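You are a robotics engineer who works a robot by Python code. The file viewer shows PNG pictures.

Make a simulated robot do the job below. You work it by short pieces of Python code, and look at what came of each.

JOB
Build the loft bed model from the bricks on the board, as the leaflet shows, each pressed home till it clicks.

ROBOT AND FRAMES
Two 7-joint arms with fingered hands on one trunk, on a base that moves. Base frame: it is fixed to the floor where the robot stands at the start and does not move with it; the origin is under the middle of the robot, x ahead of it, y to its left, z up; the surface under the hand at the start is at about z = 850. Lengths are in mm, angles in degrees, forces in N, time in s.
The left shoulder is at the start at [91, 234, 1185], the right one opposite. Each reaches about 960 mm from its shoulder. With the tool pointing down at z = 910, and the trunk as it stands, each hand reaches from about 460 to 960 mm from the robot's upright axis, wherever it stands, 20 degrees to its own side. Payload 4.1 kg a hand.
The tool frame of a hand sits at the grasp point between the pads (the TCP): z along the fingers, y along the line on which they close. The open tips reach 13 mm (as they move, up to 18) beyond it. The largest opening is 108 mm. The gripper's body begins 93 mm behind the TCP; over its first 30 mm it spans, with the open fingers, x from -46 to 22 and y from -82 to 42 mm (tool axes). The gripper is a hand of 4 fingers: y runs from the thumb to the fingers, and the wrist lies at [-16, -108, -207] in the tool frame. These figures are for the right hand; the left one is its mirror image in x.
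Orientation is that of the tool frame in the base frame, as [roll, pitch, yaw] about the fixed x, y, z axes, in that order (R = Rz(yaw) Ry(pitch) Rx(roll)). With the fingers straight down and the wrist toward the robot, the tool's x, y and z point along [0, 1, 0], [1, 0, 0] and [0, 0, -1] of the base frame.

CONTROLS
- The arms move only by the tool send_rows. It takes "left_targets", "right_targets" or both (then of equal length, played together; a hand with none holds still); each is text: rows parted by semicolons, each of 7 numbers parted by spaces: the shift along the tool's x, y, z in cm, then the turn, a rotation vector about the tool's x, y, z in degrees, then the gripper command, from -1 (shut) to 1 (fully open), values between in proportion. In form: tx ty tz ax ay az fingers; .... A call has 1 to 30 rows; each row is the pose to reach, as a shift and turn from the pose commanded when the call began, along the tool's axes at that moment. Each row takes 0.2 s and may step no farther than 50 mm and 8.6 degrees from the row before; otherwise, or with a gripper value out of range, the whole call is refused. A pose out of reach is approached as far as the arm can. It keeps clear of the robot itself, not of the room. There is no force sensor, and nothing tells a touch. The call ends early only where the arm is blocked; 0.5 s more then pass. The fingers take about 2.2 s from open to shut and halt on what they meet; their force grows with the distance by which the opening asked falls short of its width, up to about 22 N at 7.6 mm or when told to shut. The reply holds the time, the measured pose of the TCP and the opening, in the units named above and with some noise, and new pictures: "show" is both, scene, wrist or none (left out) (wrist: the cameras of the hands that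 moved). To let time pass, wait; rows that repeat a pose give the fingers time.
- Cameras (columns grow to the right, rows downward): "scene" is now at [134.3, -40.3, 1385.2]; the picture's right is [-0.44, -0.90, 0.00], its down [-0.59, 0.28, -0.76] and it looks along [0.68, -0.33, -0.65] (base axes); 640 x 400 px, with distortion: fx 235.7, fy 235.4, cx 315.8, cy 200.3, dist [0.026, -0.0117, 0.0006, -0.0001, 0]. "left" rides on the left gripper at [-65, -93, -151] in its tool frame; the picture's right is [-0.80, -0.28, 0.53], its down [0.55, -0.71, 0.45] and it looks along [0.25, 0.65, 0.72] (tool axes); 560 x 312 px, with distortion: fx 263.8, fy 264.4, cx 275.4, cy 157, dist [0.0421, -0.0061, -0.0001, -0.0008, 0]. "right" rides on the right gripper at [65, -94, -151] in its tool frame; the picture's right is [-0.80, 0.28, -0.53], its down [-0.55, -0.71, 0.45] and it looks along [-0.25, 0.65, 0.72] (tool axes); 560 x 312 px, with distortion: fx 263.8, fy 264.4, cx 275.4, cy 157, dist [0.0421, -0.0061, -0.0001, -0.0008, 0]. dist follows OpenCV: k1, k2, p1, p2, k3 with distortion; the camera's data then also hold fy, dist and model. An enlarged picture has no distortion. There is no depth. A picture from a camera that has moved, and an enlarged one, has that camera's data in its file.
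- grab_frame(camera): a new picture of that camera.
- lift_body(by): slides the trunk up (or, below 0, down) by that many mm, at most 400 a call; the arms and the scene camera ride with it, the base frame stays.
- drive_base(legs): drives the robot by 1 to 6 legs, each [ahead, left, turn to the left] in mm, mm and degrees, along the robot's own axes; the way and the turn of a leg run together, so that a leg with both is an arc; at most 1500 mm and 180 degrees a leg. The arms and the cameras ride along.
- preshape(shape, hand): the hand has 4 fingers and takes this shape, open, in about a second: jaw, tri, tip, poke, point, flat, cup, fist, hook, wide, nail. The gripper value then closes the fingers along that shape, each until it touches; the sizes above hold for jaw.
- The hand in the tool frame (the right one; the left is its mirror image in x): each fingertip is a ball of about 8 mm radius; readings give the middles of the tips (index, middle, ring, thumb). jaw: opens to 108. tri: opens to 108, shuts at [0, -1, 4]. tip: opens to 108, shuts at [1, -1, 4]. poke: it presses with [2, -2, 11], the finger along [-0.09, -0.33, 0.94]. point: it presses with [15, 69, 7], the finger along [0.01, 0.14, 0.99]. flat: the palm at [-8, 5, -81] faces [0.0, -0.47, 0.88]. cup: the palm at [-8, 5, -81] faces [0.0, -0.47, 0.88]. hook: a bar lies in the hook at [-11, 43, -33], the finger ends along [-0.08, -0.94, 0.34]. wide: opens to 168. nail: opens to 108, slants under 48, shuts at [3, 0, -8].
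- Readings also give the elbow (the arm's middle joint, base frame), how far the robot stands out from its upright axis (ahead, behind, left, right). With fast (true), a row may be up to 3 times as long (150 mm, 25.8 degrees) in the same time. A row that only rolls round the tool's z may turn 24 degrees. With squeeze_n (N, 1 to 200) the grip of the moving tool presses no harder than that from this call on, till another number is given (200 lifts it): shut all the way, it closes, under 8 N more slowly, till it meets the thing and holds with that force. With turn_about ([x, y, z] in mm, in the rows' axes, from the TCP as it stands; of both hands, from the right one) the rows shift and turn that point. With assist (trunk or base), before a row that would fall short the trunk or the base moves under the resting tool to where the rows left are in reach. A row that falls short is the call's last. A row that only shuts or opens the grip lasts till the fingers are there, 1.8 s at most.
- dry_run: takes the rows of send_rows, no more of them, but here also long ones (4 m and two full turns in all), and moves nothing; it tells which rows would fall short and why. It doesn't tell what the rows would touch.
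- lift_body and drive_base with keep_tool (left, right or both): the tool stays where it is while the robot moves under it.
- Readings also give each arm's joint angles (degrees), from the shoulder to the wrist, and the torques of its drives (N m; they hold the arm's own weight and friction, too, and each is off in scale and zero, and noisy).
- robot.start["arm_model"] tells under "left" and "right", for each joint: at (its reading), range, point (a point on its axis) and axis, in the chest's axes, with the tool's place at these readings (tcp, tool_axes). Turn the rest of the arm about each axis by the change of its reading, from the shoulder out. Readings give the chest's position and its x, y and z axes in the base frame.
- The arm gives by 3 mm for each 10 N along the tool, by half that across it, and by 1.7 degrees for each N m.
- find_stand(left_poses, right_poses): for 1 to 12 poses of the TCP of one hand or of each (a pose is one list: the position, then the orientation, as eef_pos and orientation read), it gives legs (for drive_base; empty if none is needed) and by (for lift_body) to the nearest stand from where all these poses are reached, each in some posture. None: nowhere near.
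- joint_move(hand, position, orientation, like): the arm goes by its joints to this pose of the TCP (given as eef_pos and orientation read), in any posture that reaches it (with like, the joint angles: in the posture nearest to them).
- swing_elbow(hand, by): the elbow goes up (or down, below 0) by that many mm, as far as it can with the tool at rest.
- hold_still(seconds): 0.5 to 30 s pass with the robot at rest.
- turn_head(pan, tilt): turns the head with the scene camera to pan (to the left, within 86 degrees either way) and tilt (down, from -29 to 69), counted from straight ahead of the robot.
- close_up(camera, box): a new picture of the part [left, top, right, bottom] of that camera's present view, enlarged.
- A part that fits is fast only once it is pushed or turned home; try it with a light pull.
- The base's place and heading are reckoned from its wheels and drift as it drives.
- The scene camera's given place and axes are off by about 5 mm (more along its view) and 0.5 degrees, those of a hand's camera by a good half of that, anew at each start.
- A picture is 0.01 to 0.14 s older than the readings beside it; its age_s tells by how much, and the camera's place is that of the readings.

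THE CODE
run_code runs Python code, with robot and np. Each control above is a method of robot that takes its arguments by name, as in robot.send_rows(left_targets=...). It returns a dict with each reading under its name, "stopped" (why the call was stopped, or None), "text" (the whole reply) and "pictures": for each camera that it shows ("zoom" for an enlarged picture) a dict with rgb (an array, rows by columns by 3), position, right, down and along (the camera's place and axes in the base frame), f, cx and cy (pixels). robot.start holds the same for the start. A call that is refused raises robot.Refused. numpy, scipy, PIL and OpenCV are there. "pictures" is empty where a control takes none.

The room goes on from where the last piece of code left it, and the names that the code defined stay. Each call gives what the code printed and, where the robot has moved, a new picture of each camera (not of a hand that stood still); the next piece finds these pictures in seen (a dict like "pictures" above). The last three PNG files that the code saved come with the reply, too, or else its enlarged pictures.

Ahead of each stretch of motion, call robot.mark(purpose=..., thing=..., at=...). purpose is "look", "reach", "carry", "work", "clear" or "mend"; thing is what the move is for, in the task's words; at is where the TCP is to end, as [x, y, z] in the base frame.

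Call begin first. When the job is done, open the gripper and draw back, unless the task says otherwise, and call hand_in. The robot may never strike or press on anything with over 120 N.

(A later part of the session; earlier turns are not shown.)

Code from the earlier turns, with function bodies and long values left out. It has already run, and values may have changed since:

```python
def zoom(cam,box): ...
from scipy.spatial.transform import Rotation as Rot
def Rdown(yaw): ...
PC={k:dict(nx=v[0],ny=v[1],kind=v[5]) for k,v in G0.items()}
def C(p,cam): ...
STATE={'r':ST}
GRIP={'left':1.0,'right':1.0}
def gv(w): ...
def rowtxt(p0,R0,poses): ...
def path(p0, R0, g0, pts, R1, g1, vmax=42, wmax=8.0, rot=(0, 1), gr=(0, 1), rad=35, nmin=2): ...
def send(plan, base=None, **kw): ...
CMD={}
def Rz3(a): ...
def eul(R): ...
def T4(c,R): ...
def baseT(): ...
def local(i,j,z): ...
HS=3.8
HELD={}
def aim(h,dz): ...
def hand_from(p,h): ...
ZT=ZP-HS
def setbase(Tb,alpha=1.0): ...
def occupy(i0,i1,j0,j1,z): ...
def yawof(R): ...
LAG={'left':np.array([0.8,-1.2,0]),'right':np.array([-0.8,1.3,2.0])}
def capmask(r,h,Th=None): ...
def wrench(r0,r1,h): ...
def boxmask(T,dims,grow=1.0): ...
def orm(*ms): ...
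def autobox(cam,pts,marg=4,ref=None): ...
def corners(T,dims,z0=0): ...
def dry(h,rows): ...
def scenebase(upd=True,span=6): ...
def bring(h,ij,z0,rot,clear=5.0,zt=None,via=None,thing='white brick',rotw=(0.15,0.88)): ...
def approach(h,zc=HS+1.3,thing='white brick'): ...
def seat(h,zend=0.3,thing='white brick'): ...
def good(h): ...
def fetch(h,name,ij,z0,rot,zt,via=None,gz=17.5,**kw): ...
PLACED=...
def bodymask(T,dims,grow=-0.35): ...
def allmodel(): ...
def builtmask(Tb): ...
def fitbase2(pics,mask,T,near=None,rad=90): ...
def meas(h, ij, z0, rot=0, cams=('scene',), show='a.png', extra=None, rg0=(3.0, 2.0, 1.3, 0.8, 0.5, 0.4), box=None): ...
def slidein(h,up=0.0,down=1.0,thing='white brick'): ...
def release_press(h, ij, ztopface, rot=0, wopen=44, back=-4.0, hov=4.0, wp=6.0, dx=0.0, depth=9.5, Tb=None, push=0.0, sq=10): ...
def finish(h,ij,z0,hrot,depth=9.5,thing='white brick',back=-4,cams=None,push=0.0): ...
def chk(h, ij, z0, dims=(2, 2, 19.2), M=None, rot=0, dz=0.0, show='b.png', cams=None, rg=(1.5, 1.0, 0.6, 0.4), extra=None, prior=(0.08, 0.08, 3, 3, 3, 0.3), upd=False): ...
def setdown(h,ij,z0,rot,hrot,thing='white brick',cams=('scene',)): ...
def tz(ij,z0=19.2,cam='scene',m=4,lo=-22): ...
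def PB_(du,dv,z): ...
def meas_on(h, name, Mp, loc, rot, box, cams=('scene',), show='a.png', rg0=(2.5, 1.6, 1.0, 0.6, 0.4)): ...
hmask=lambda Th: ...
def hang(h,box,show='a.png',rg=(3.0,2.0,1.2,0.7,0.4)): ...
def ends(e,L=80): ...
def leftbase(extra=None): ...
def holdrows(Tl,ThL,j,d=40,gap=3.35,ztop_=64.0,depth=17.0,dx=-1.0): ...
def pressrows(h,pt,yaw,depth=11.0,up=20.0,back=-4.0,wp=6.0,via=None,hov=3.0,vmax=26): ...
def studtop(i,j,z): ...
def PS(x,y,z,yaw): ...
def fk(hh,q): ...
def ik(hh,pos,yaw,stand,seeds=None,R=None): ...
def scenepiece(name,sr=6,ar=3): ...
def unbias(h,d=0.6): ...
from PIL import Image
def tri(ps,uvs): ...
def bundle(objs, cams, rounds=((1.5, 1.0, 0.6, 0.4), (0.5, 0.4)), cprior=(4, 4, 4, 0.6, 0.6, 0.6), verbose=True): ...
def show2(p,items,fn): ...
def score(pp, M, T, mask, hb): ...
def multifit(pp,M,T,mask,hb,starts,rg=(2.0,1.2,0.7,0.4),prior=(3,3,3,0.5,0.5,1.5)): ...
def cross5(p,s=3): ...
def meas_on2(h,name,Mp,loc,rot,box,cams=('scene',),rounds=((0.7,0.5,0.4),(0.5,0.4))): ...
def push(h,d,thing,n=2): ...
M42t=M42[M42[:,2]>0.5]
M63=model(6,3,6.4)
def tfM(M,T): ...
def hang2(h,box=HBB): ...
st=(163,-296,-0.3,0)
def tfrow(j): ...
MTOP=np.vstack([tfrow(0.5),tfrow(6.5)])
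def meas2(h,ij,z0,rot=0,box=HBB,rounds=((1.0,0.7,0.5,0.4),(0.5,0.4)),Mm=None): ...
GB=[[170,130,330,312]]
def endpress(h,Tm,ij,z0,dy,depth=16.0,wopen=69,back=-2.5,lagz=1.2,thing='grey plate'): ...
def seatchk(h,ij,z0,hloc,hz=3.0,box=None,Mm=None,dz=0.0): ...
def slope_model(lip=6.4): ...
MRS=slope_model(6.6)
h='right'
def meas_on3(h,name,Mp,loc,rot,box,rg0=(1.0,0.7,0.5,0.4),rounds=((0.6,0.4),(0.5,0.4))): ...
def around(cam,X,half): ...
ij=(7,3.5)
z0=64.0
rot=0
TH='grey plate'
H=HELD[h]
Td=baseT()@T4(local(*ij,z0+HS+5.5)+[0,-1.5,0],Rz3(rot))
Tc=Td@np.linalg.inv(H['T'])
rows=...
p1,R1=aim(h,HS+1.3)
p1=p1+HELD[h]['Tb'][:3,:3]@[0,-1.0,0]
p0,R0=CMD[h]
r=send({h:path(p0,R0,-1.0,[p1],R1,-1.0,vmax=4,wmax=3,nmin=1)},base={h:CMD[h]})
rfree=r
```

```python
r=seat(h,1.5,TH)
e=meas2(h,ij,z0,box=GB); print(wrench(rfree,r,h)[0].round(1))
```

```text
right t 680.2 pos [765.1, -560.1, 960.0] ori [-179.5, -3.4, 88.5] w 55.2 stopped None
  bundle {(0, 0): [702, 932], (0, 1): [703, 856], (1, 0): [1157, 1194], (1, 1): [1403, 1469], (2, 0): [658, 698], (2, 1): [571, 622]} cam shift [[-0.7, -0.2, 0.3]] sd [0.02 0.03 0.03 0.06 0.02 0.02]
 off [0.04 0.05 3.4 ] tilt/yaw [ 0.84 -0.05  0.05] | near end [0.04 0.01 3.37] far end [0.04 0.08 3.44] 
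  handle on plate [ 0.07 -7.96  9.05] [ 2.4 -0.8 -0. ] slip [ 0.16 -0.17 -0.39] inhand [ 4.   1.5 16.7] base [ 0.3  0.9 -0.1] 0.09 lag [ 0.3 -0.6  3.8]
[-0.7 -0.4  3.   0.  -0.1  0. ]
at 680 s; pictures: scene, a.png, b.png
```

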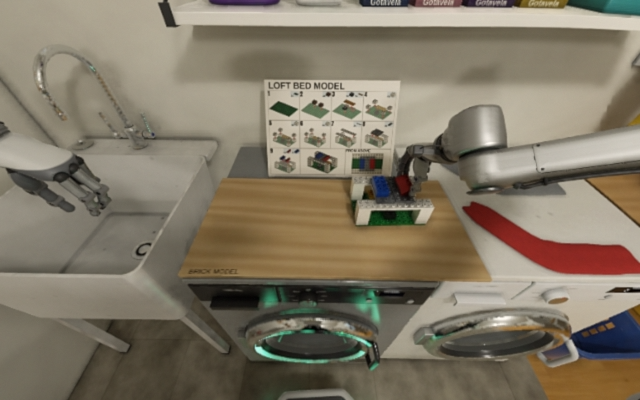

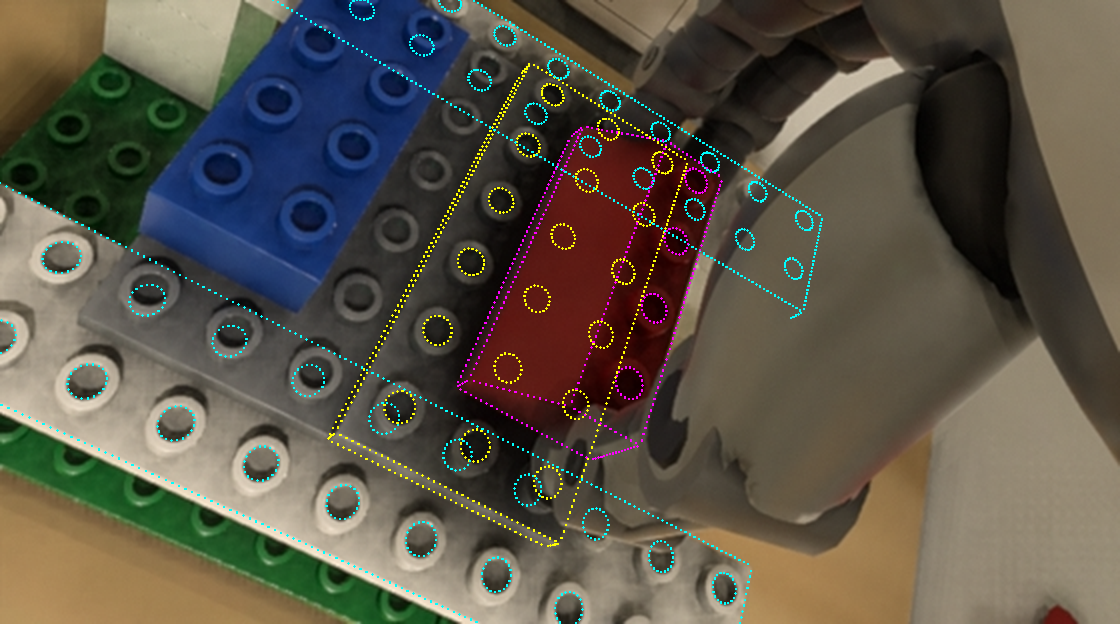

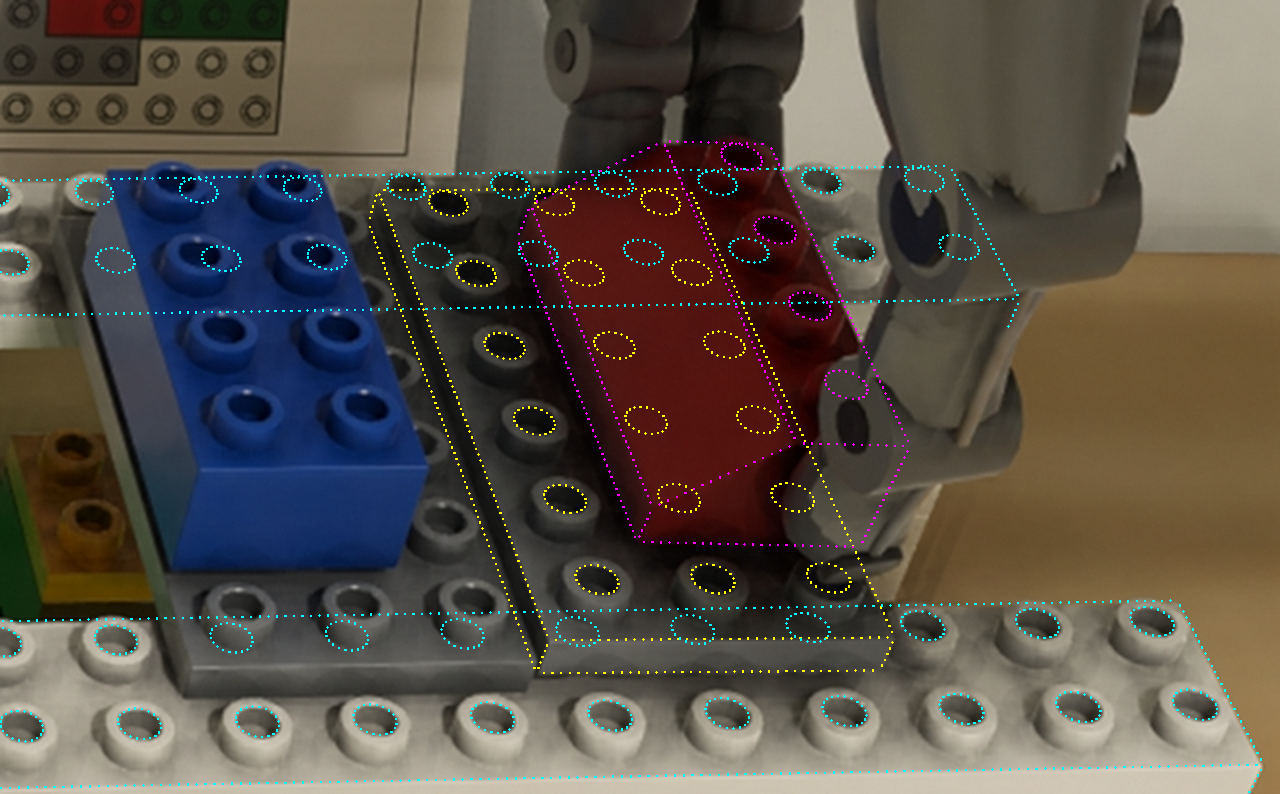

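```python
H=HELD[h]; Tm=H['Tb'].copy(); Th=H['Th']; p0,R0=CMD[h]; lag=Th[:3,3]-p0; lag[2]=1.6; Rm=Tm[:3,:3]
Rc=Rdown(eul(Rm)[2])@Th[:3,:3].T@R0; g=gv(69); pa=p0+[0,0,1.8]
pb=(Tm@np.r_[local(*ij,0)+[-0.7,2.5,0],1])[:3]-lag; pb[2]=pa[2]+1.5
pd=np.r_[(pb+Rm@[-2.5,0,0])[:2],ZT+z0+6.4+HS+11.5-1.2-16.5]
rows=[(pa,R0,-1.0),(pa,R0,g)]+path(pa,R0,g,[pa+[0,0,2.5],pb,pb-[0,0,5]],Rc,g,vmax=9,rad=3,rot=(0,0.7))
rows+=[(pb-[0,0,5]+(pd-pb+[0,0,5])*t,Rc,g) for t in (0.15,0.4,0.65,0.88,1.0)]
print([(r_[0]-p0).round(1).tolist() for r_ in rows]); dry(h,rows)
robot.mark(purpose='work',thing=TH,at=(pd+LAG[h]).tolist()); r=send({h:rows},base={h:CMD[h]},squeeze_n=22)
print(r[h+'_fingertips'],'lag',(r[h+'_eef_pos']-CMD[h][0]).round(1),wrench(rfree,r,h)[0].round(1))
setbase(Tm); e=seatchk(h,ij,z0,-8,hz=2.6)
```

```text
[[0.0, 0.0, 1.8], [0.0, 0.0, 1.8], [0.1, 1.5, 4.1], [0.6, 8.9, 3.7], [1.0, 15.5, 1.6], [1.0, 15.5, -1.7], [0.7, 15.6, -4.6], [0.0, 15.6, -9.4], [-0.6, 15.6, -14.2], [-1.2, 15.6, -18.6], [-1.5, 15.6, -20.9]]
11 every row is in reach
right fingertips at the last pose, as now bent (base frame): [[799.0, -535.0, 933.0], [799.0, -553.0, 933.0], [757.0, -570.0, 1008.0], [725.0, -546.0, 935.0]]
right t 683.7 pos [766.2, -543.1, 952.6] ori [178.6, 0.4, 88.8] w 69.5 stopped None
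[[9.4, 42.0, 3.7], [-10.6, 42.7, 2.7], [-27.0, -7.3, -60.6], [-5.2, -43.2, 3.5]] lag [ 1.9  0.1 16.8] [ 4.4 -0.9 34.4 -0.4  1.  -0.1]
  bundle {(0, 0): [504, 740], (0, 1): [515, 730], (1, 0): [1046, 1098], (1, 1): [1407, 1491], (2, 0): [464, 496], (2, 1): [323, 364]} cam shift [[-1.1, -0.7, 0.8]] sd [0.04 0.04 0.04 0.08 0.03 0.02]
 off [-0.1  -0.02 -0.06] tilt/yaw [0.16 0.13 0.11] | near end [-0.1  -0.1   0.03] far end [-0.11  0.05 -0.15] 
  handle on plate [-0.01 -7.86  9.06] [ 2.2 -0.6 -0.2] slip [ 0.08 -0.02  0.41] inhand [-11.2   1.   13.1] base [ 0.3  0.3 -0.9] -0.11 lag [ 2.1  0.9 17.2]
at 684 s; pictures: scene, right, a.png, b.png
```

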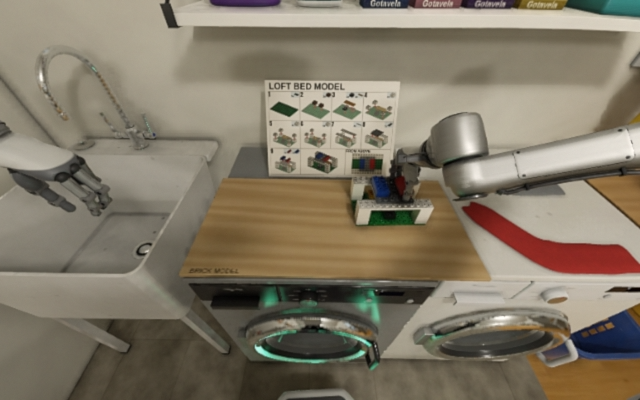

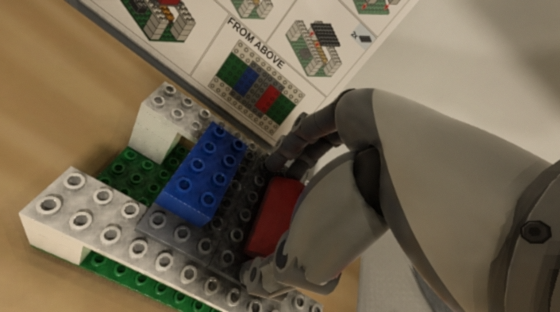

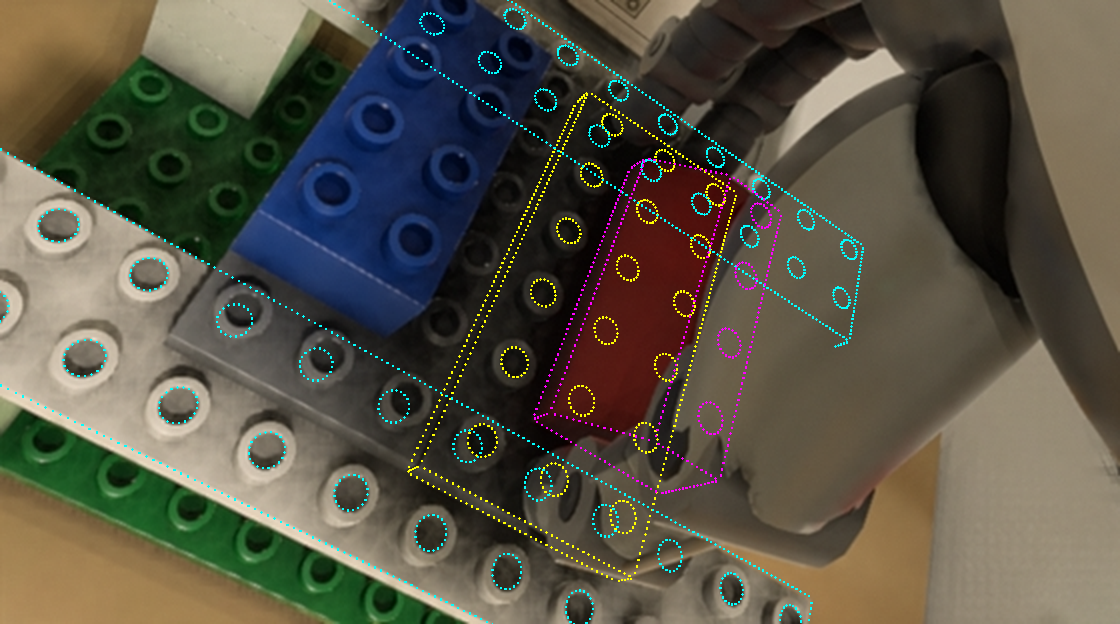

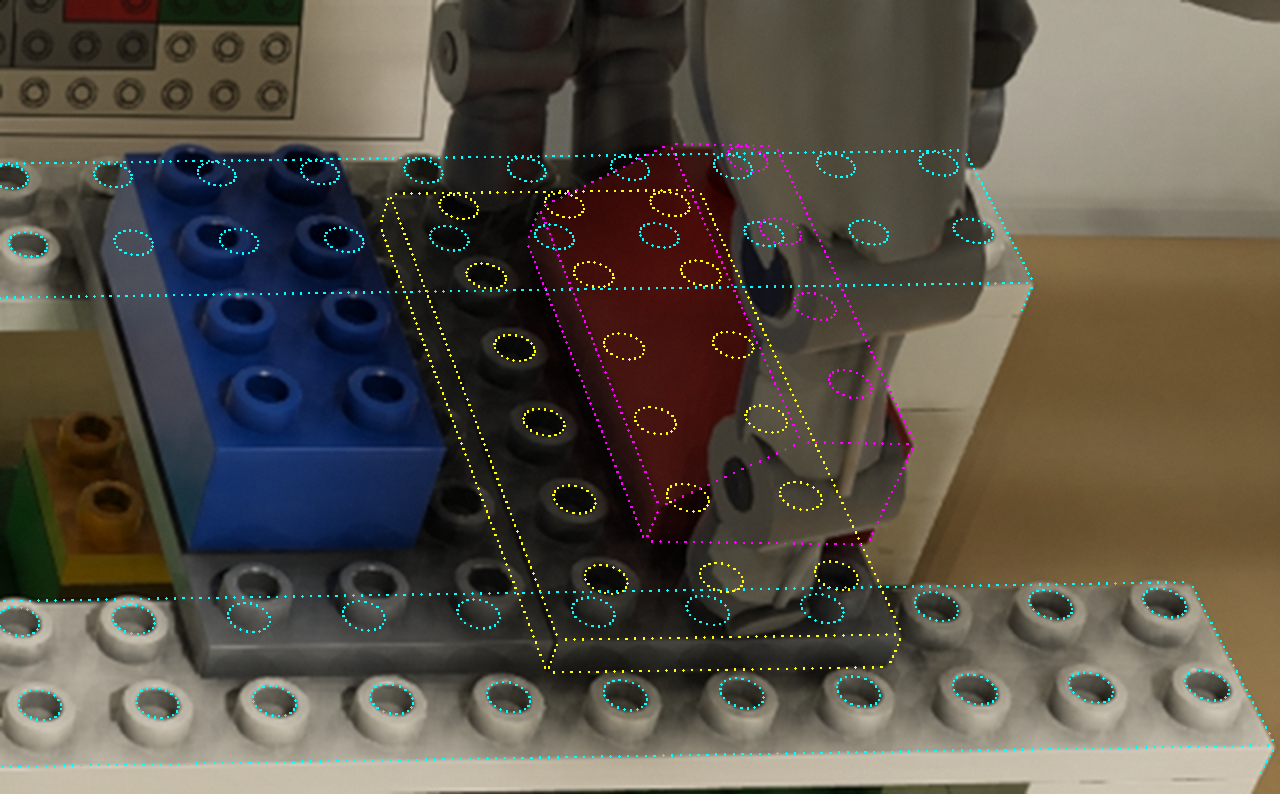

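```python
PLACED.append(((7,3.5),64.0,(6,3,6.4),0)); occupy(6,8,1,6,70.4)
Tm=HELD[h]['Tb'].copy(); Tm[2,3]=ZT; Rm=Tm[:3,:3]; am=eul(Rm)[2]; TH='red slope brick'
def toppress(h,Tm,ij,ztop_,off,dyaw,w,depth,up,thing,lag=(-0.6,0,1.6),back=-1.5):
    p0,R0=CMD[h]; Rm=Tm[:3,:3]; Rc=Rdown(eul(Rm)[2]+dyaw); lag=np.array(lag); g0=GRIP[h]; g=gv(w)
    ph=(Tm@np.r_[local(*ij,ztop_+2.8+HS+14+3)+np.r_[off,0],1])[:3]-lag; pd=np.r_[(ph+Rm@[back,0,0])[:2],ZT+ztop_+HS+11.0-lag[2]-depth]
    zt=max(ph[2]+2,p0[2]+up); rows=path(p0,R0,g0,[np.r_[p0[:2]-Rm[:2,0]*back,zt],np.r_[ph[:2],zt],ph],Rc,g0,vmax=20,rad=6,rot=(0.4,0.95))
    if abs(g-g0)>0.02: rows+=[(ph,Rc,g)]
    rows+=path(ph,Rc,g,[pd],Rc,g,vmax=7)
    print([(r_[0]-p0).round(1).tolist() for r_ in rows]); o=robot.dry_run(**{h+'_targets':rowtxt(*CMD[h],rows[:30])})
    if 'every row is in reach' not in o['text']: print(o['text'][:500]); return None
    robot.mark(purpose='work',thing=thing,at=(pd+lag).tolist()); r=send({h:rows},base={h:CMD[h]},squeeze_n=22)
    print(r[h+'_fingertips'],'lag',(r[h+'_eef_pos']-CMD[h][0]).round(1),wrench(rfree,r,h)[0].round(1)); return r
r=toppress(h,Tm,(7.5,3.5),89.6,(0,0.8),6,28,18.5,30,TH)
z=zoom('scene',[365,165,425,215]); Image.fromarray((255*(z['rgb']/255)**0.7).astype('uint8')).resize((1280,794),Image.LANCZOS).save('b.png')
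z=zoom('right',[150,130,330,312]); Image.fromarray((255*(z['rgb']/255)**0.7).astype('uint8')).resize((1120,624),Image.LANCZOS).save('a.png')
```

```text
[[0.3, -0.0, 8.4], [0.9, -0.0, 27.4], [2.1, -2.8, 45.3], [3.8, -9.7, 43.7], [3.8, -9.7, 43.7], [3.7, -9.7, 41.8], [3.4, -9.7, 36.4], [3.0, -9.7, 30.0], [2.7, -9.7, 23.6], [2.4, -9.7, 18.2], [2.3, -9.6, 16.3]]
right t 687.8 pos [764.7, -551.5, 967.5] ori [179.3, 0.4, 94.7] w 27.9 stopped None
[[9.8, 21.1, 3.8], [-9.9, 13.4, -1.1], [-27.4, -8.2, -60.0], [1.5, -12.2, -0.9]] lag [-1.9  1.4 15.4] [ 0.6 -0.2 32.3 -0.3  0.7 -0.1]
at 688 s; pictures: scene, right, b.png, a.png
```

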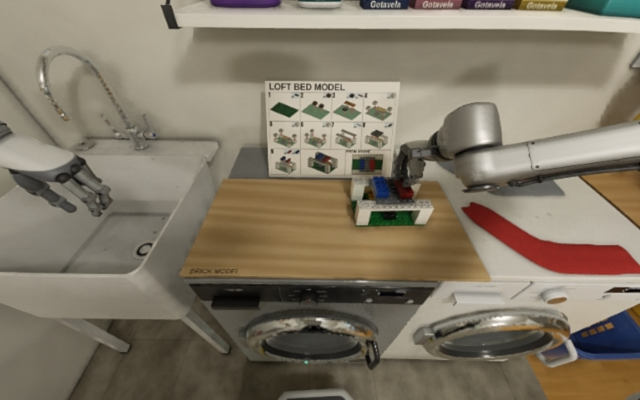

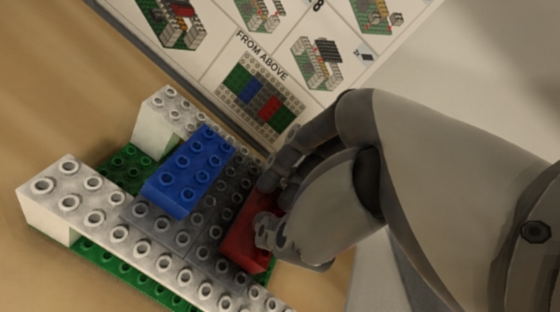

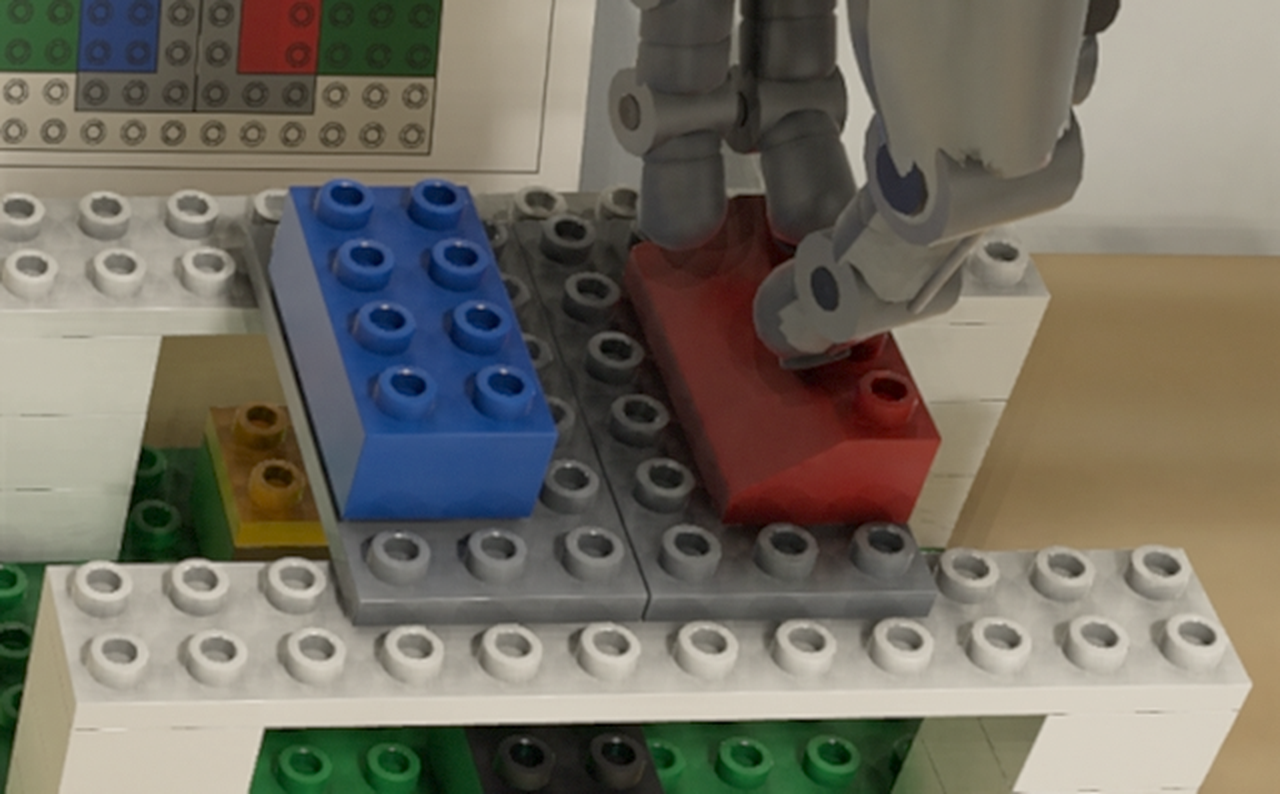

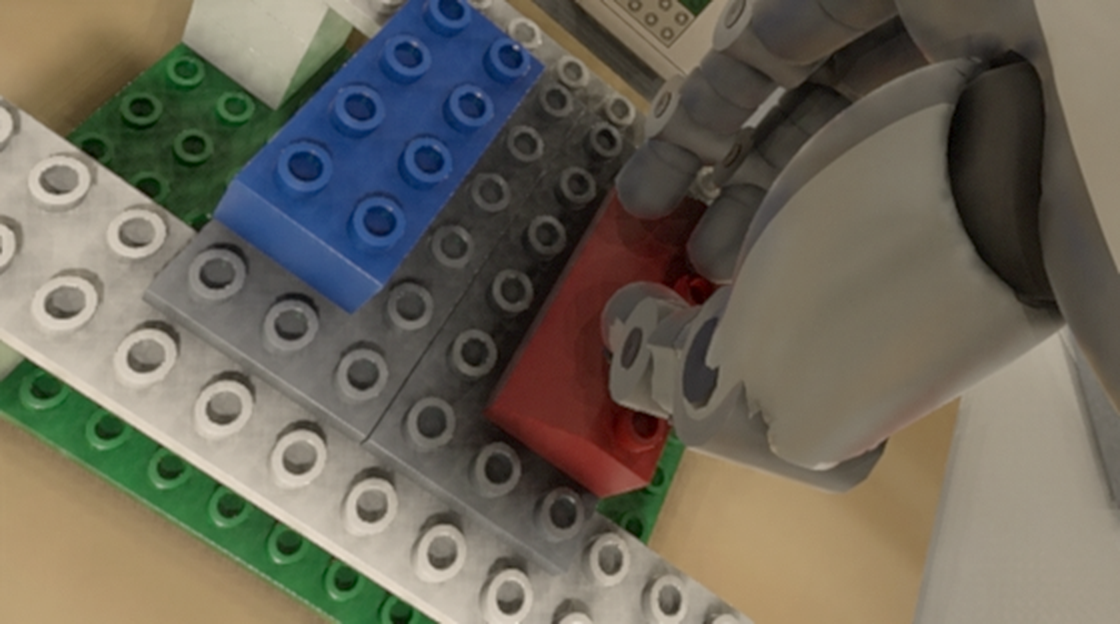

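```python
M63t=M63[M63[:,2]>0.5]
MDECK=np.vstack([MTOP]+[tfM(M63t,T4(local(i,3.5,64),np.eye(3))) for i in (4,7)])
def seat3(h,M,ij,z0,dims,others,dz=0.0,own=True,tilt=0):
    r=STATE['r']; B=baseT(); T0=B@T4(local(*ij,z0+dz),Rot.from_euler('x',tilt,degrees=True).as_matrix()); G=[]; Th=None
    for cam in ([h] if own else [])+['scene']:
        ref=C(robot.grab_frame(camera=cam)['pictures'][cam],cam)
        G.append([C(zoom(cam,autobox(cam,corners(T0,dims),6 if cam=='scene' else 20,ref)),cam),C(zoom(cam,autobox(cam,corners(B@T4([0,0,57.6],np.eye(3)),(8,12,20)),2,ref)),cam)])
    Th=hand_from(G[0][0],h) if own else None; mk=capmask(r,h,Th)
    def om(Tm):
        m=mk
        for q in others: m=orm(m,boxmask(Tm@T4(local(*q[0],q[1]),np.eye(3)),q[2]))
        return m
    def mm(Tk):
        m=orm(om(Tk[1]),boxmask(Tk[0],dims)); deck=boxmask(Tk[1]@T4(local(5.5,3.5,64),np.eye(3)),(6,6,6.4)); Ti=np.linalg.inv(Tk[1])
        return lambda p,W: m(p,W)|(deck(p,W)&((W@Ti[:3,:3].T+Ti[:3,3])[:,2]<69))
    Tm,_=multifit(G[0],MDECK,B,mm([T0,B]),90,cross5(G[0][0]),prior=(3,3,2,0.3,0.3,1.5)); T0=Tm@np.linalg.inv(B)@T0
    (Tj,Tm),Dc=bundle([dict(M=M,T=T0,hb=dims[2],mask=lambda Tk:om(Tk[1])),dict(M=MDECK,T=Tm,hb=90,mask=mm,prior=(3,3,3,0.5,0.5,2))],G,((1.2,0.8,0.5,0.4),(0.5,0.4)),init=1)
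    E=np.linalg.inv(Tm@T4(local(*ij,z0),np.eye(3)))@Tj
    print(' off',E[:3,3].round(2),'tilt/yaw',eul(E[:3,:3]).round(2),'corner heights',[round((E@[sx*dims[0]*8,sy*dims[1]*8,0,1])[2],2) for sx in(-1,1) for sy in(1,-1)],'base',(Tm[:3,3]-B[:3,3]).round(1),round(eul(Tm[:3,:3])[2]-PC['BASE']['a'],2))
    show2(G[0][0],[(M,Tj),(MDECK,Tm)],'a.png'); show2(G[-1][0],[(M,Dc[-1]@Tj),(MDECK,Dc[-1]@Tm)],'b.png'); return E,Tm
E,Tm=seat3(h,MRS,(7.5,3.5),70.4,(4,2,19.2),[((3.5,3.5),73.2,(4,2,19.2))],dz=0.5)
```

```text
bundle {(0, 0): [450, 468], (0, 1): [421, 524], (1, 0): [1765, 2091], (1, 1): [1880, 2188]} cam shift [[0.2, -0.7, -0.3]] sd [0.04 0.04 0.05 0.08 0.06 0.03]
 off [-0.21  0.   -0.09] tilt/yaw [ 0.2   0.26 -0.09] corner heights [np.float64(0.11), np.float64(-0.01), np.float64(-0.18), np.float64(-0.3)] base [-1.5  0.6  0.3] 0.02
at 688 s; pictures: a.png, b.png
```

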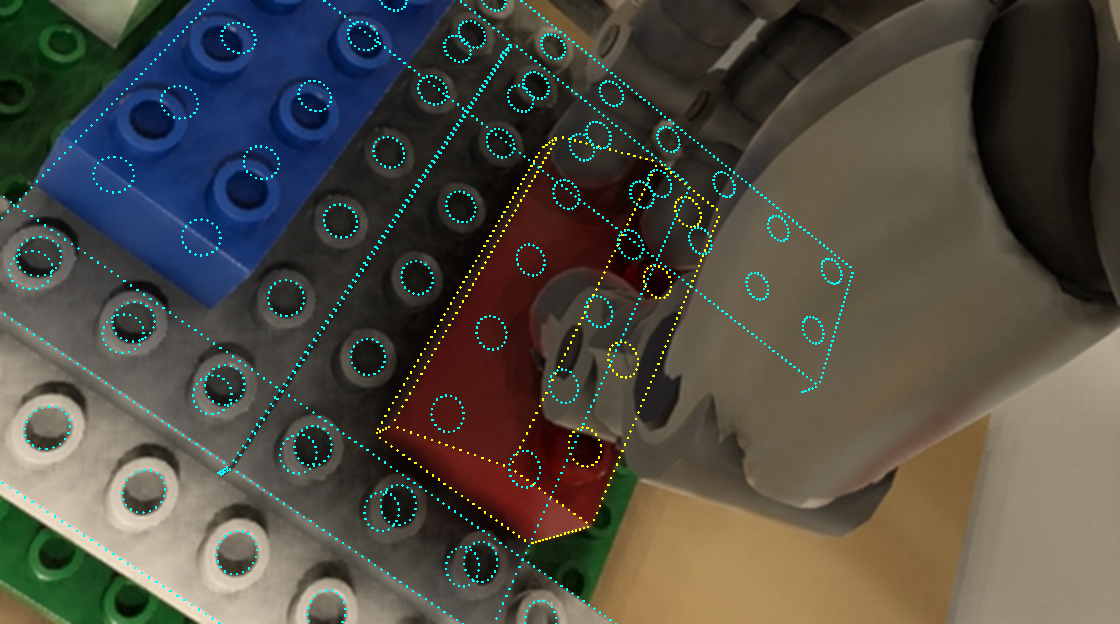

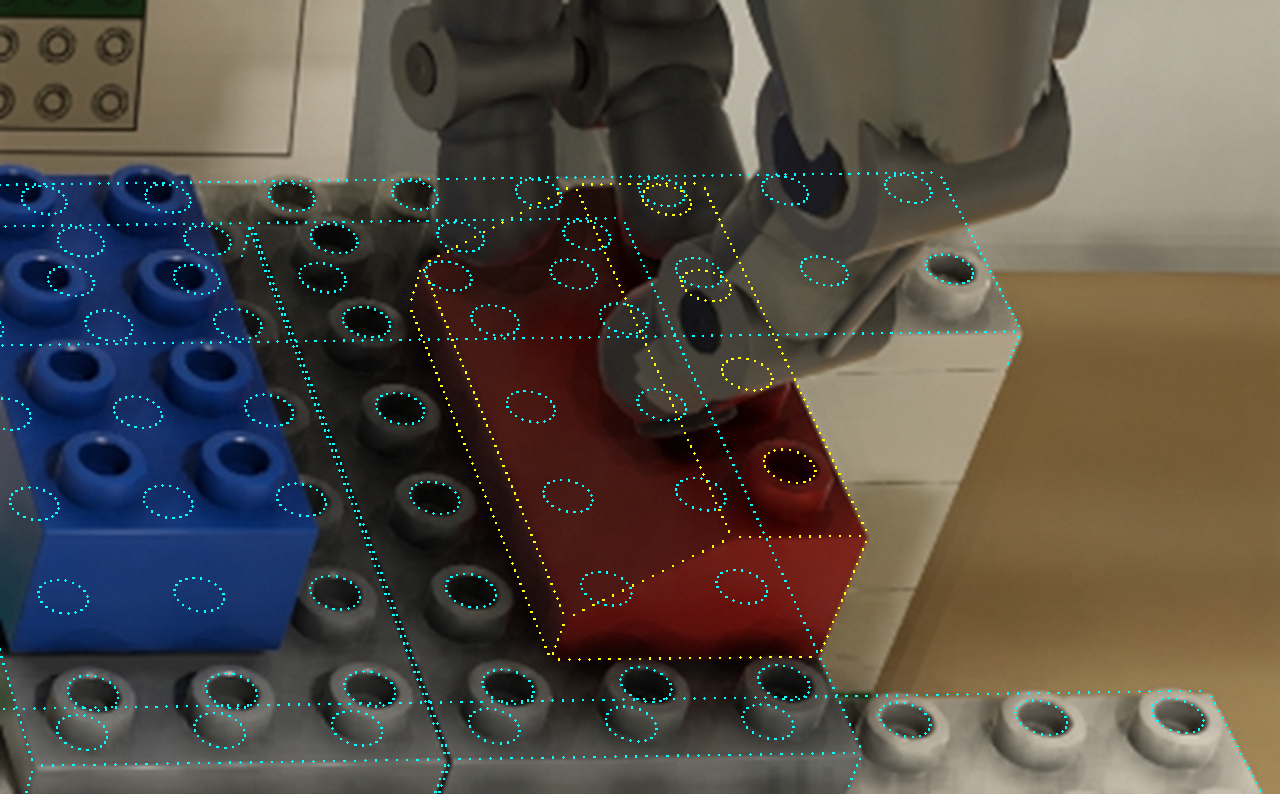

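```python
PLACED.append(((7.5,3.5),70.4,(4,2,19.2),0)); Tm=Tm.copy(); Tm[2,3]=ZT; setbase(Tm); TH='blue brick'
r=toppress(h,Tm,(3.5,3.5),89.6,(0,1.5),0,28,17.5,31,TH)
E,Tm=seat3(h,M42t,(3.5,3.5),70.4,(4,2,19.2),[((7.5,3.5),70.4,(4,2,19.2))],dz=0.5)
```

```text
[[0.2, -0.0, 5.0], [0.9, -0.0, 18.9], [1.5, 9.3, 31.0], [1.4, 28.5, 31.0], [1.3, 47.7, 31.0], [1.3, 61.5, 30.8], [1.3, 64.1, 27.4], [1.2, 64.1, 25.6], [0.9, 64.1, 20.4], [0.5, 64.1, 14.2], [0.2, 64.1, 8.0], [-0.1, 64.1, 2.9], [-0.2, 64.1, 1.0]]
right t 690.6 pos [766.5, -487.8, 974.8] ori [179.1, 0.1, 88.9] w 29.3 stopped None
[[9.8, 21.1, 3.8], [-10.1, 20.7, 3.0], [-27.7, -7.1, -59.8], [-0.6, -23.3, 3.7]] lag [ 0.2  1.  21.7] [-0.8 -4.4 43.4 -0.3  1.1 -0.1]
  bundle {(0, 0): [365, 374], (0, 1): [388, 396], (1, 0): [1057, 1211], (1, 1): [1853, 2189]} cam shift [[0.6, 0.4, 0.8]] sd [0.05 0.05 0.06 0.07 0.06 0.03]
 off [-0.07  0.03 -0.05] tilt/yaw [-0.21 -0.12 -0.05] corner heights [np.float64(-0.18), np.float64(-0.06), np.float64(-0.04), np.float64(0.07)] base [-0.7 -1.1 -0.5] -0.16
at 691 s; pictures: scene, right, a.png, b.png
```

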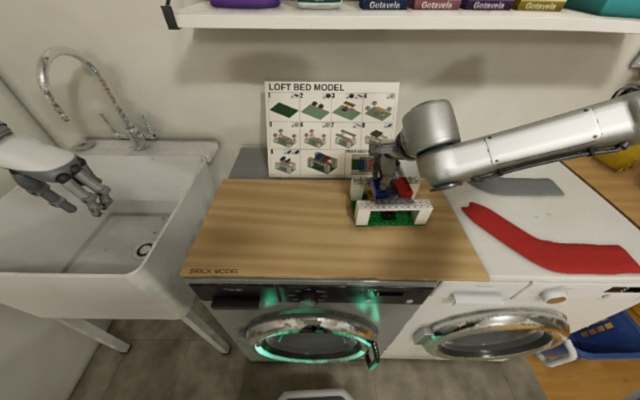

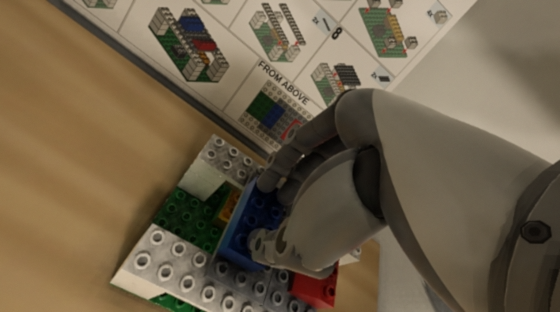

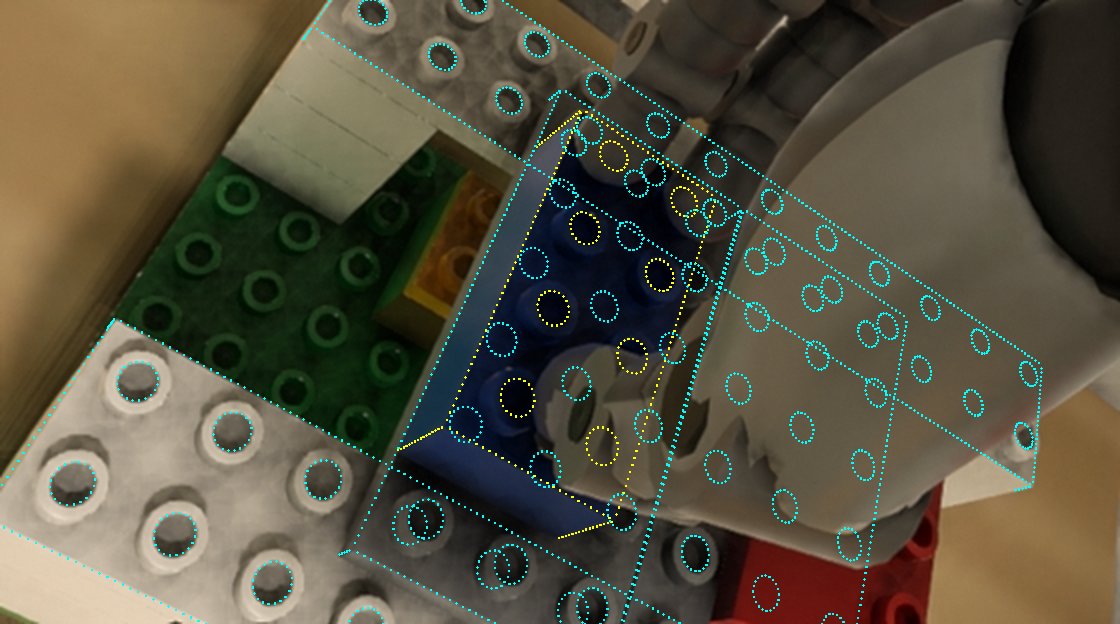

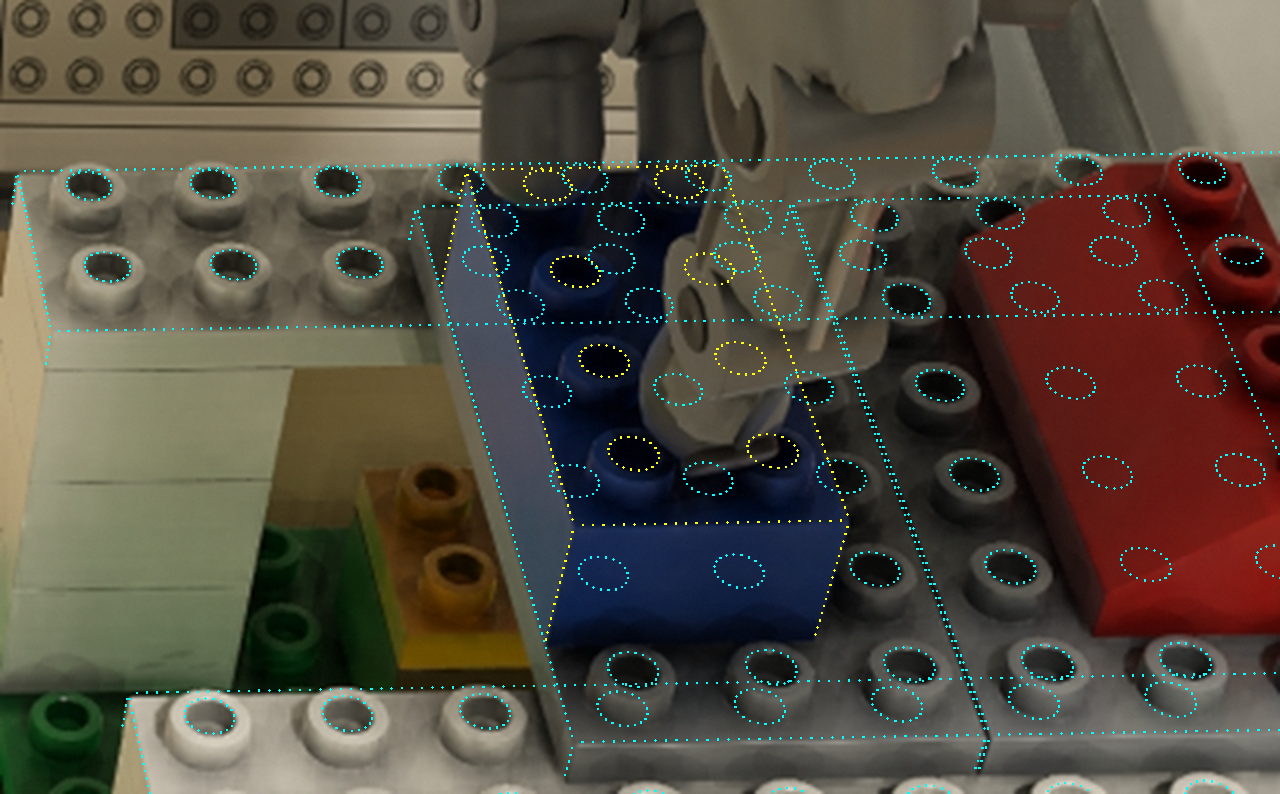

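```python
PLACED.append(((3.5,3.5),70.4,(4,2,19.2),0)); Tm=Tm.copy(); Tm[2,3]=ZT; setbase(Tm)
p0,R0=CMD[h]; pe=np.array([735,-735,1025.])
rows=path(p0,R0,GRIP[h],[np.r_[p0[:2]+[1.5,0],1008],pe],R0,1.0,vmax=36,rad=18,gr=(0.35,0.95)); dry(h,rows)
pl,Rl=CMD['left']; n=len(rows); rowsL=[(pl,Rl,GRIP['left']+(1-GRIP['left'])*(k+1)/n) for k in range(n)]
robot.mark(purpose='clear',thing='loft bed model',at=pe.tolist()); r=send({h:rows,'left':rowsL},base=dict(CMD))
T,s2=scenebase(); print(PC['BASE'])
z=zoom('scene',[340,165,445,232]); Image.fromarray((255*(z['rgb']/255)**0.8).astype('uint8')).resize((1600,992),Image.LANCZOS).save('b.png')
```

```text
12 every row is in reach
right fingertips at the last pose, as now bent (base frame): [[754.0, -726.0, 1023.0], [754.0, -745.0, 1023.0], [725.0, -762.0, 1087.0], [710.0, -735.0, 1024.0]]
right t 694.1 pos [733.0, -735.2, 1026.9] ori [-179.9, 0.0, 88.8] w 104.9 stopped None
left t 694.1 pos [644.6, 145.9, 1028.0] ori [179.9, 0.0, -0.9] w 104.5 stopped None
 base 44 [ 766.4 -522.5  868.4] [ 0.03 -0.05 -1.18] moved [0.4 0.4 0.7]
{'nx': 8, 'ny': 12, 'kind': 'p', 'x': np.float64(766.3705401810097), 'y': np.float64(-522.528835187793), 'a': np.float64(-1.1805043427795712)}
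at 694 s; pictures: scene, right, left, b.png
```

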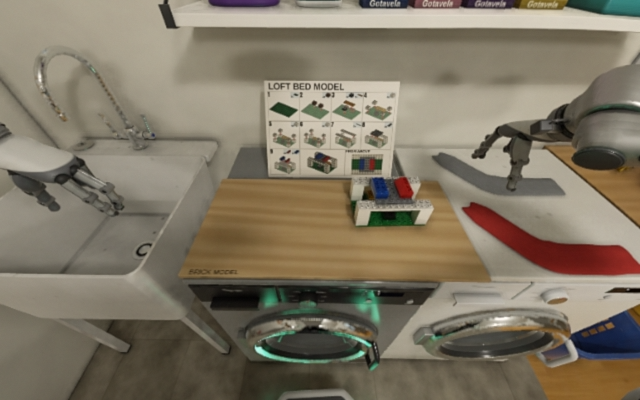

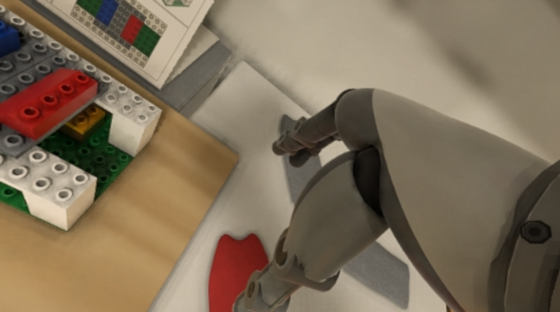

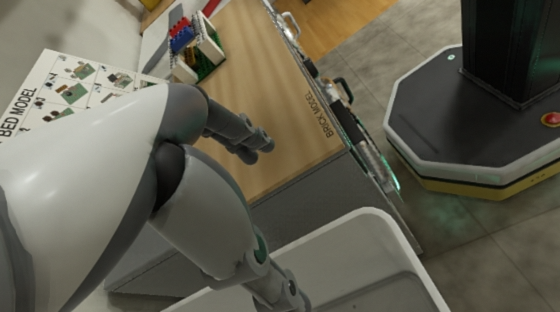

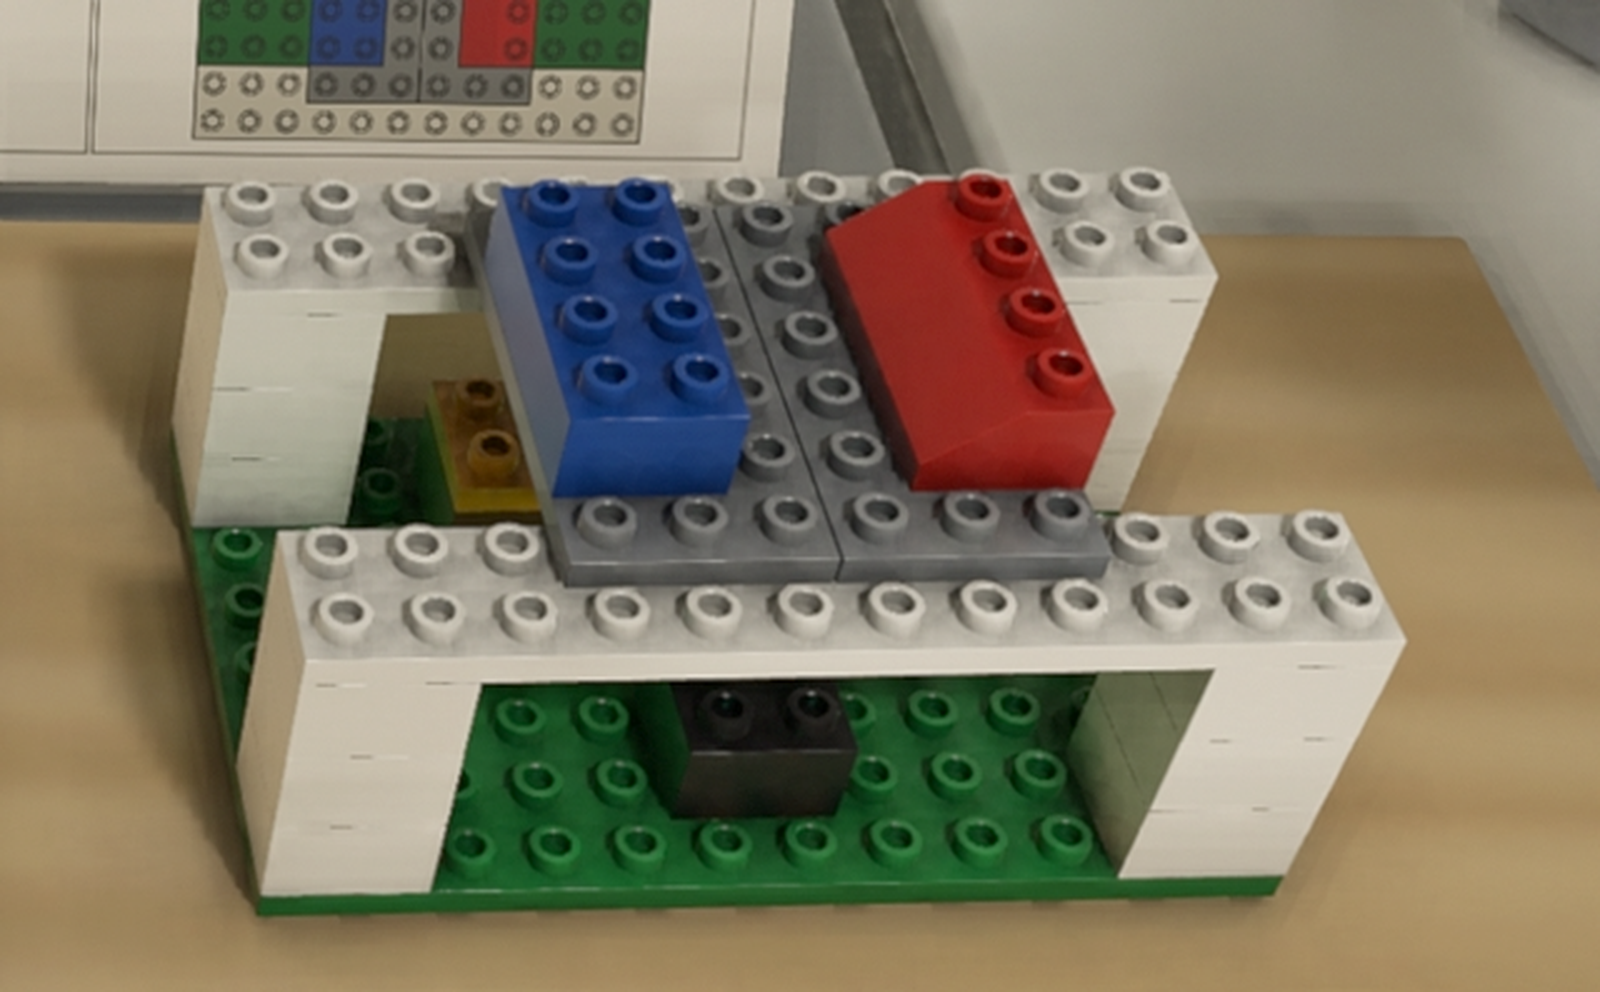

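```python
E,Tm=seat3(h,MRS,(7.5,3.5),70.4,(4,2,19.2),[((3.5,3.5),70.4,(4,2,19.2))])
def g_(z,s=(940,540)): return np.array(Image.fromarray((255*(z['rgb']/255)**0.75).astype('uint8')).resize(s,Image.LANCZOS))
ims=[g_(zoom('right',[0,70,130,165])),g_(zoom('left',[160,10,235,70])),g_(zoom('scene',[364,186,394,206])),g_(zoom('scene',[391,186,421,206]))]
Image.fromarray(np.vstack([np.hstack(ims[:2]),np.hstack(ims[2:])])).save('c.png')
print(len(PLACED)); print(np.hypot(PC['BASE']['x']-784.5,PC['BASE']['y']+499.4))
```

```text
bundle {(0, 0): [787, 801], (0, 1): [539, 770], (1, 0): [1401, 1575], (1, 1): [2091, 2429]} cam shift [[0.4, -1.5, -0.4]] sd [0.03 0.02 0.02 0.04 0.03 0.02]
 off [-0.11  0.16  0.1 ] tilt/yaw [ 0.34  0.22 -0.07] corner heights [np.float64(0.32), np.float64(0.13), np.float64(0.07), np.float64(-0.12)] base [0.4 1.4 0.3] 0.06
23
29.387417893929992
at 694 s; pictures: a.png, b.png, c.png
```

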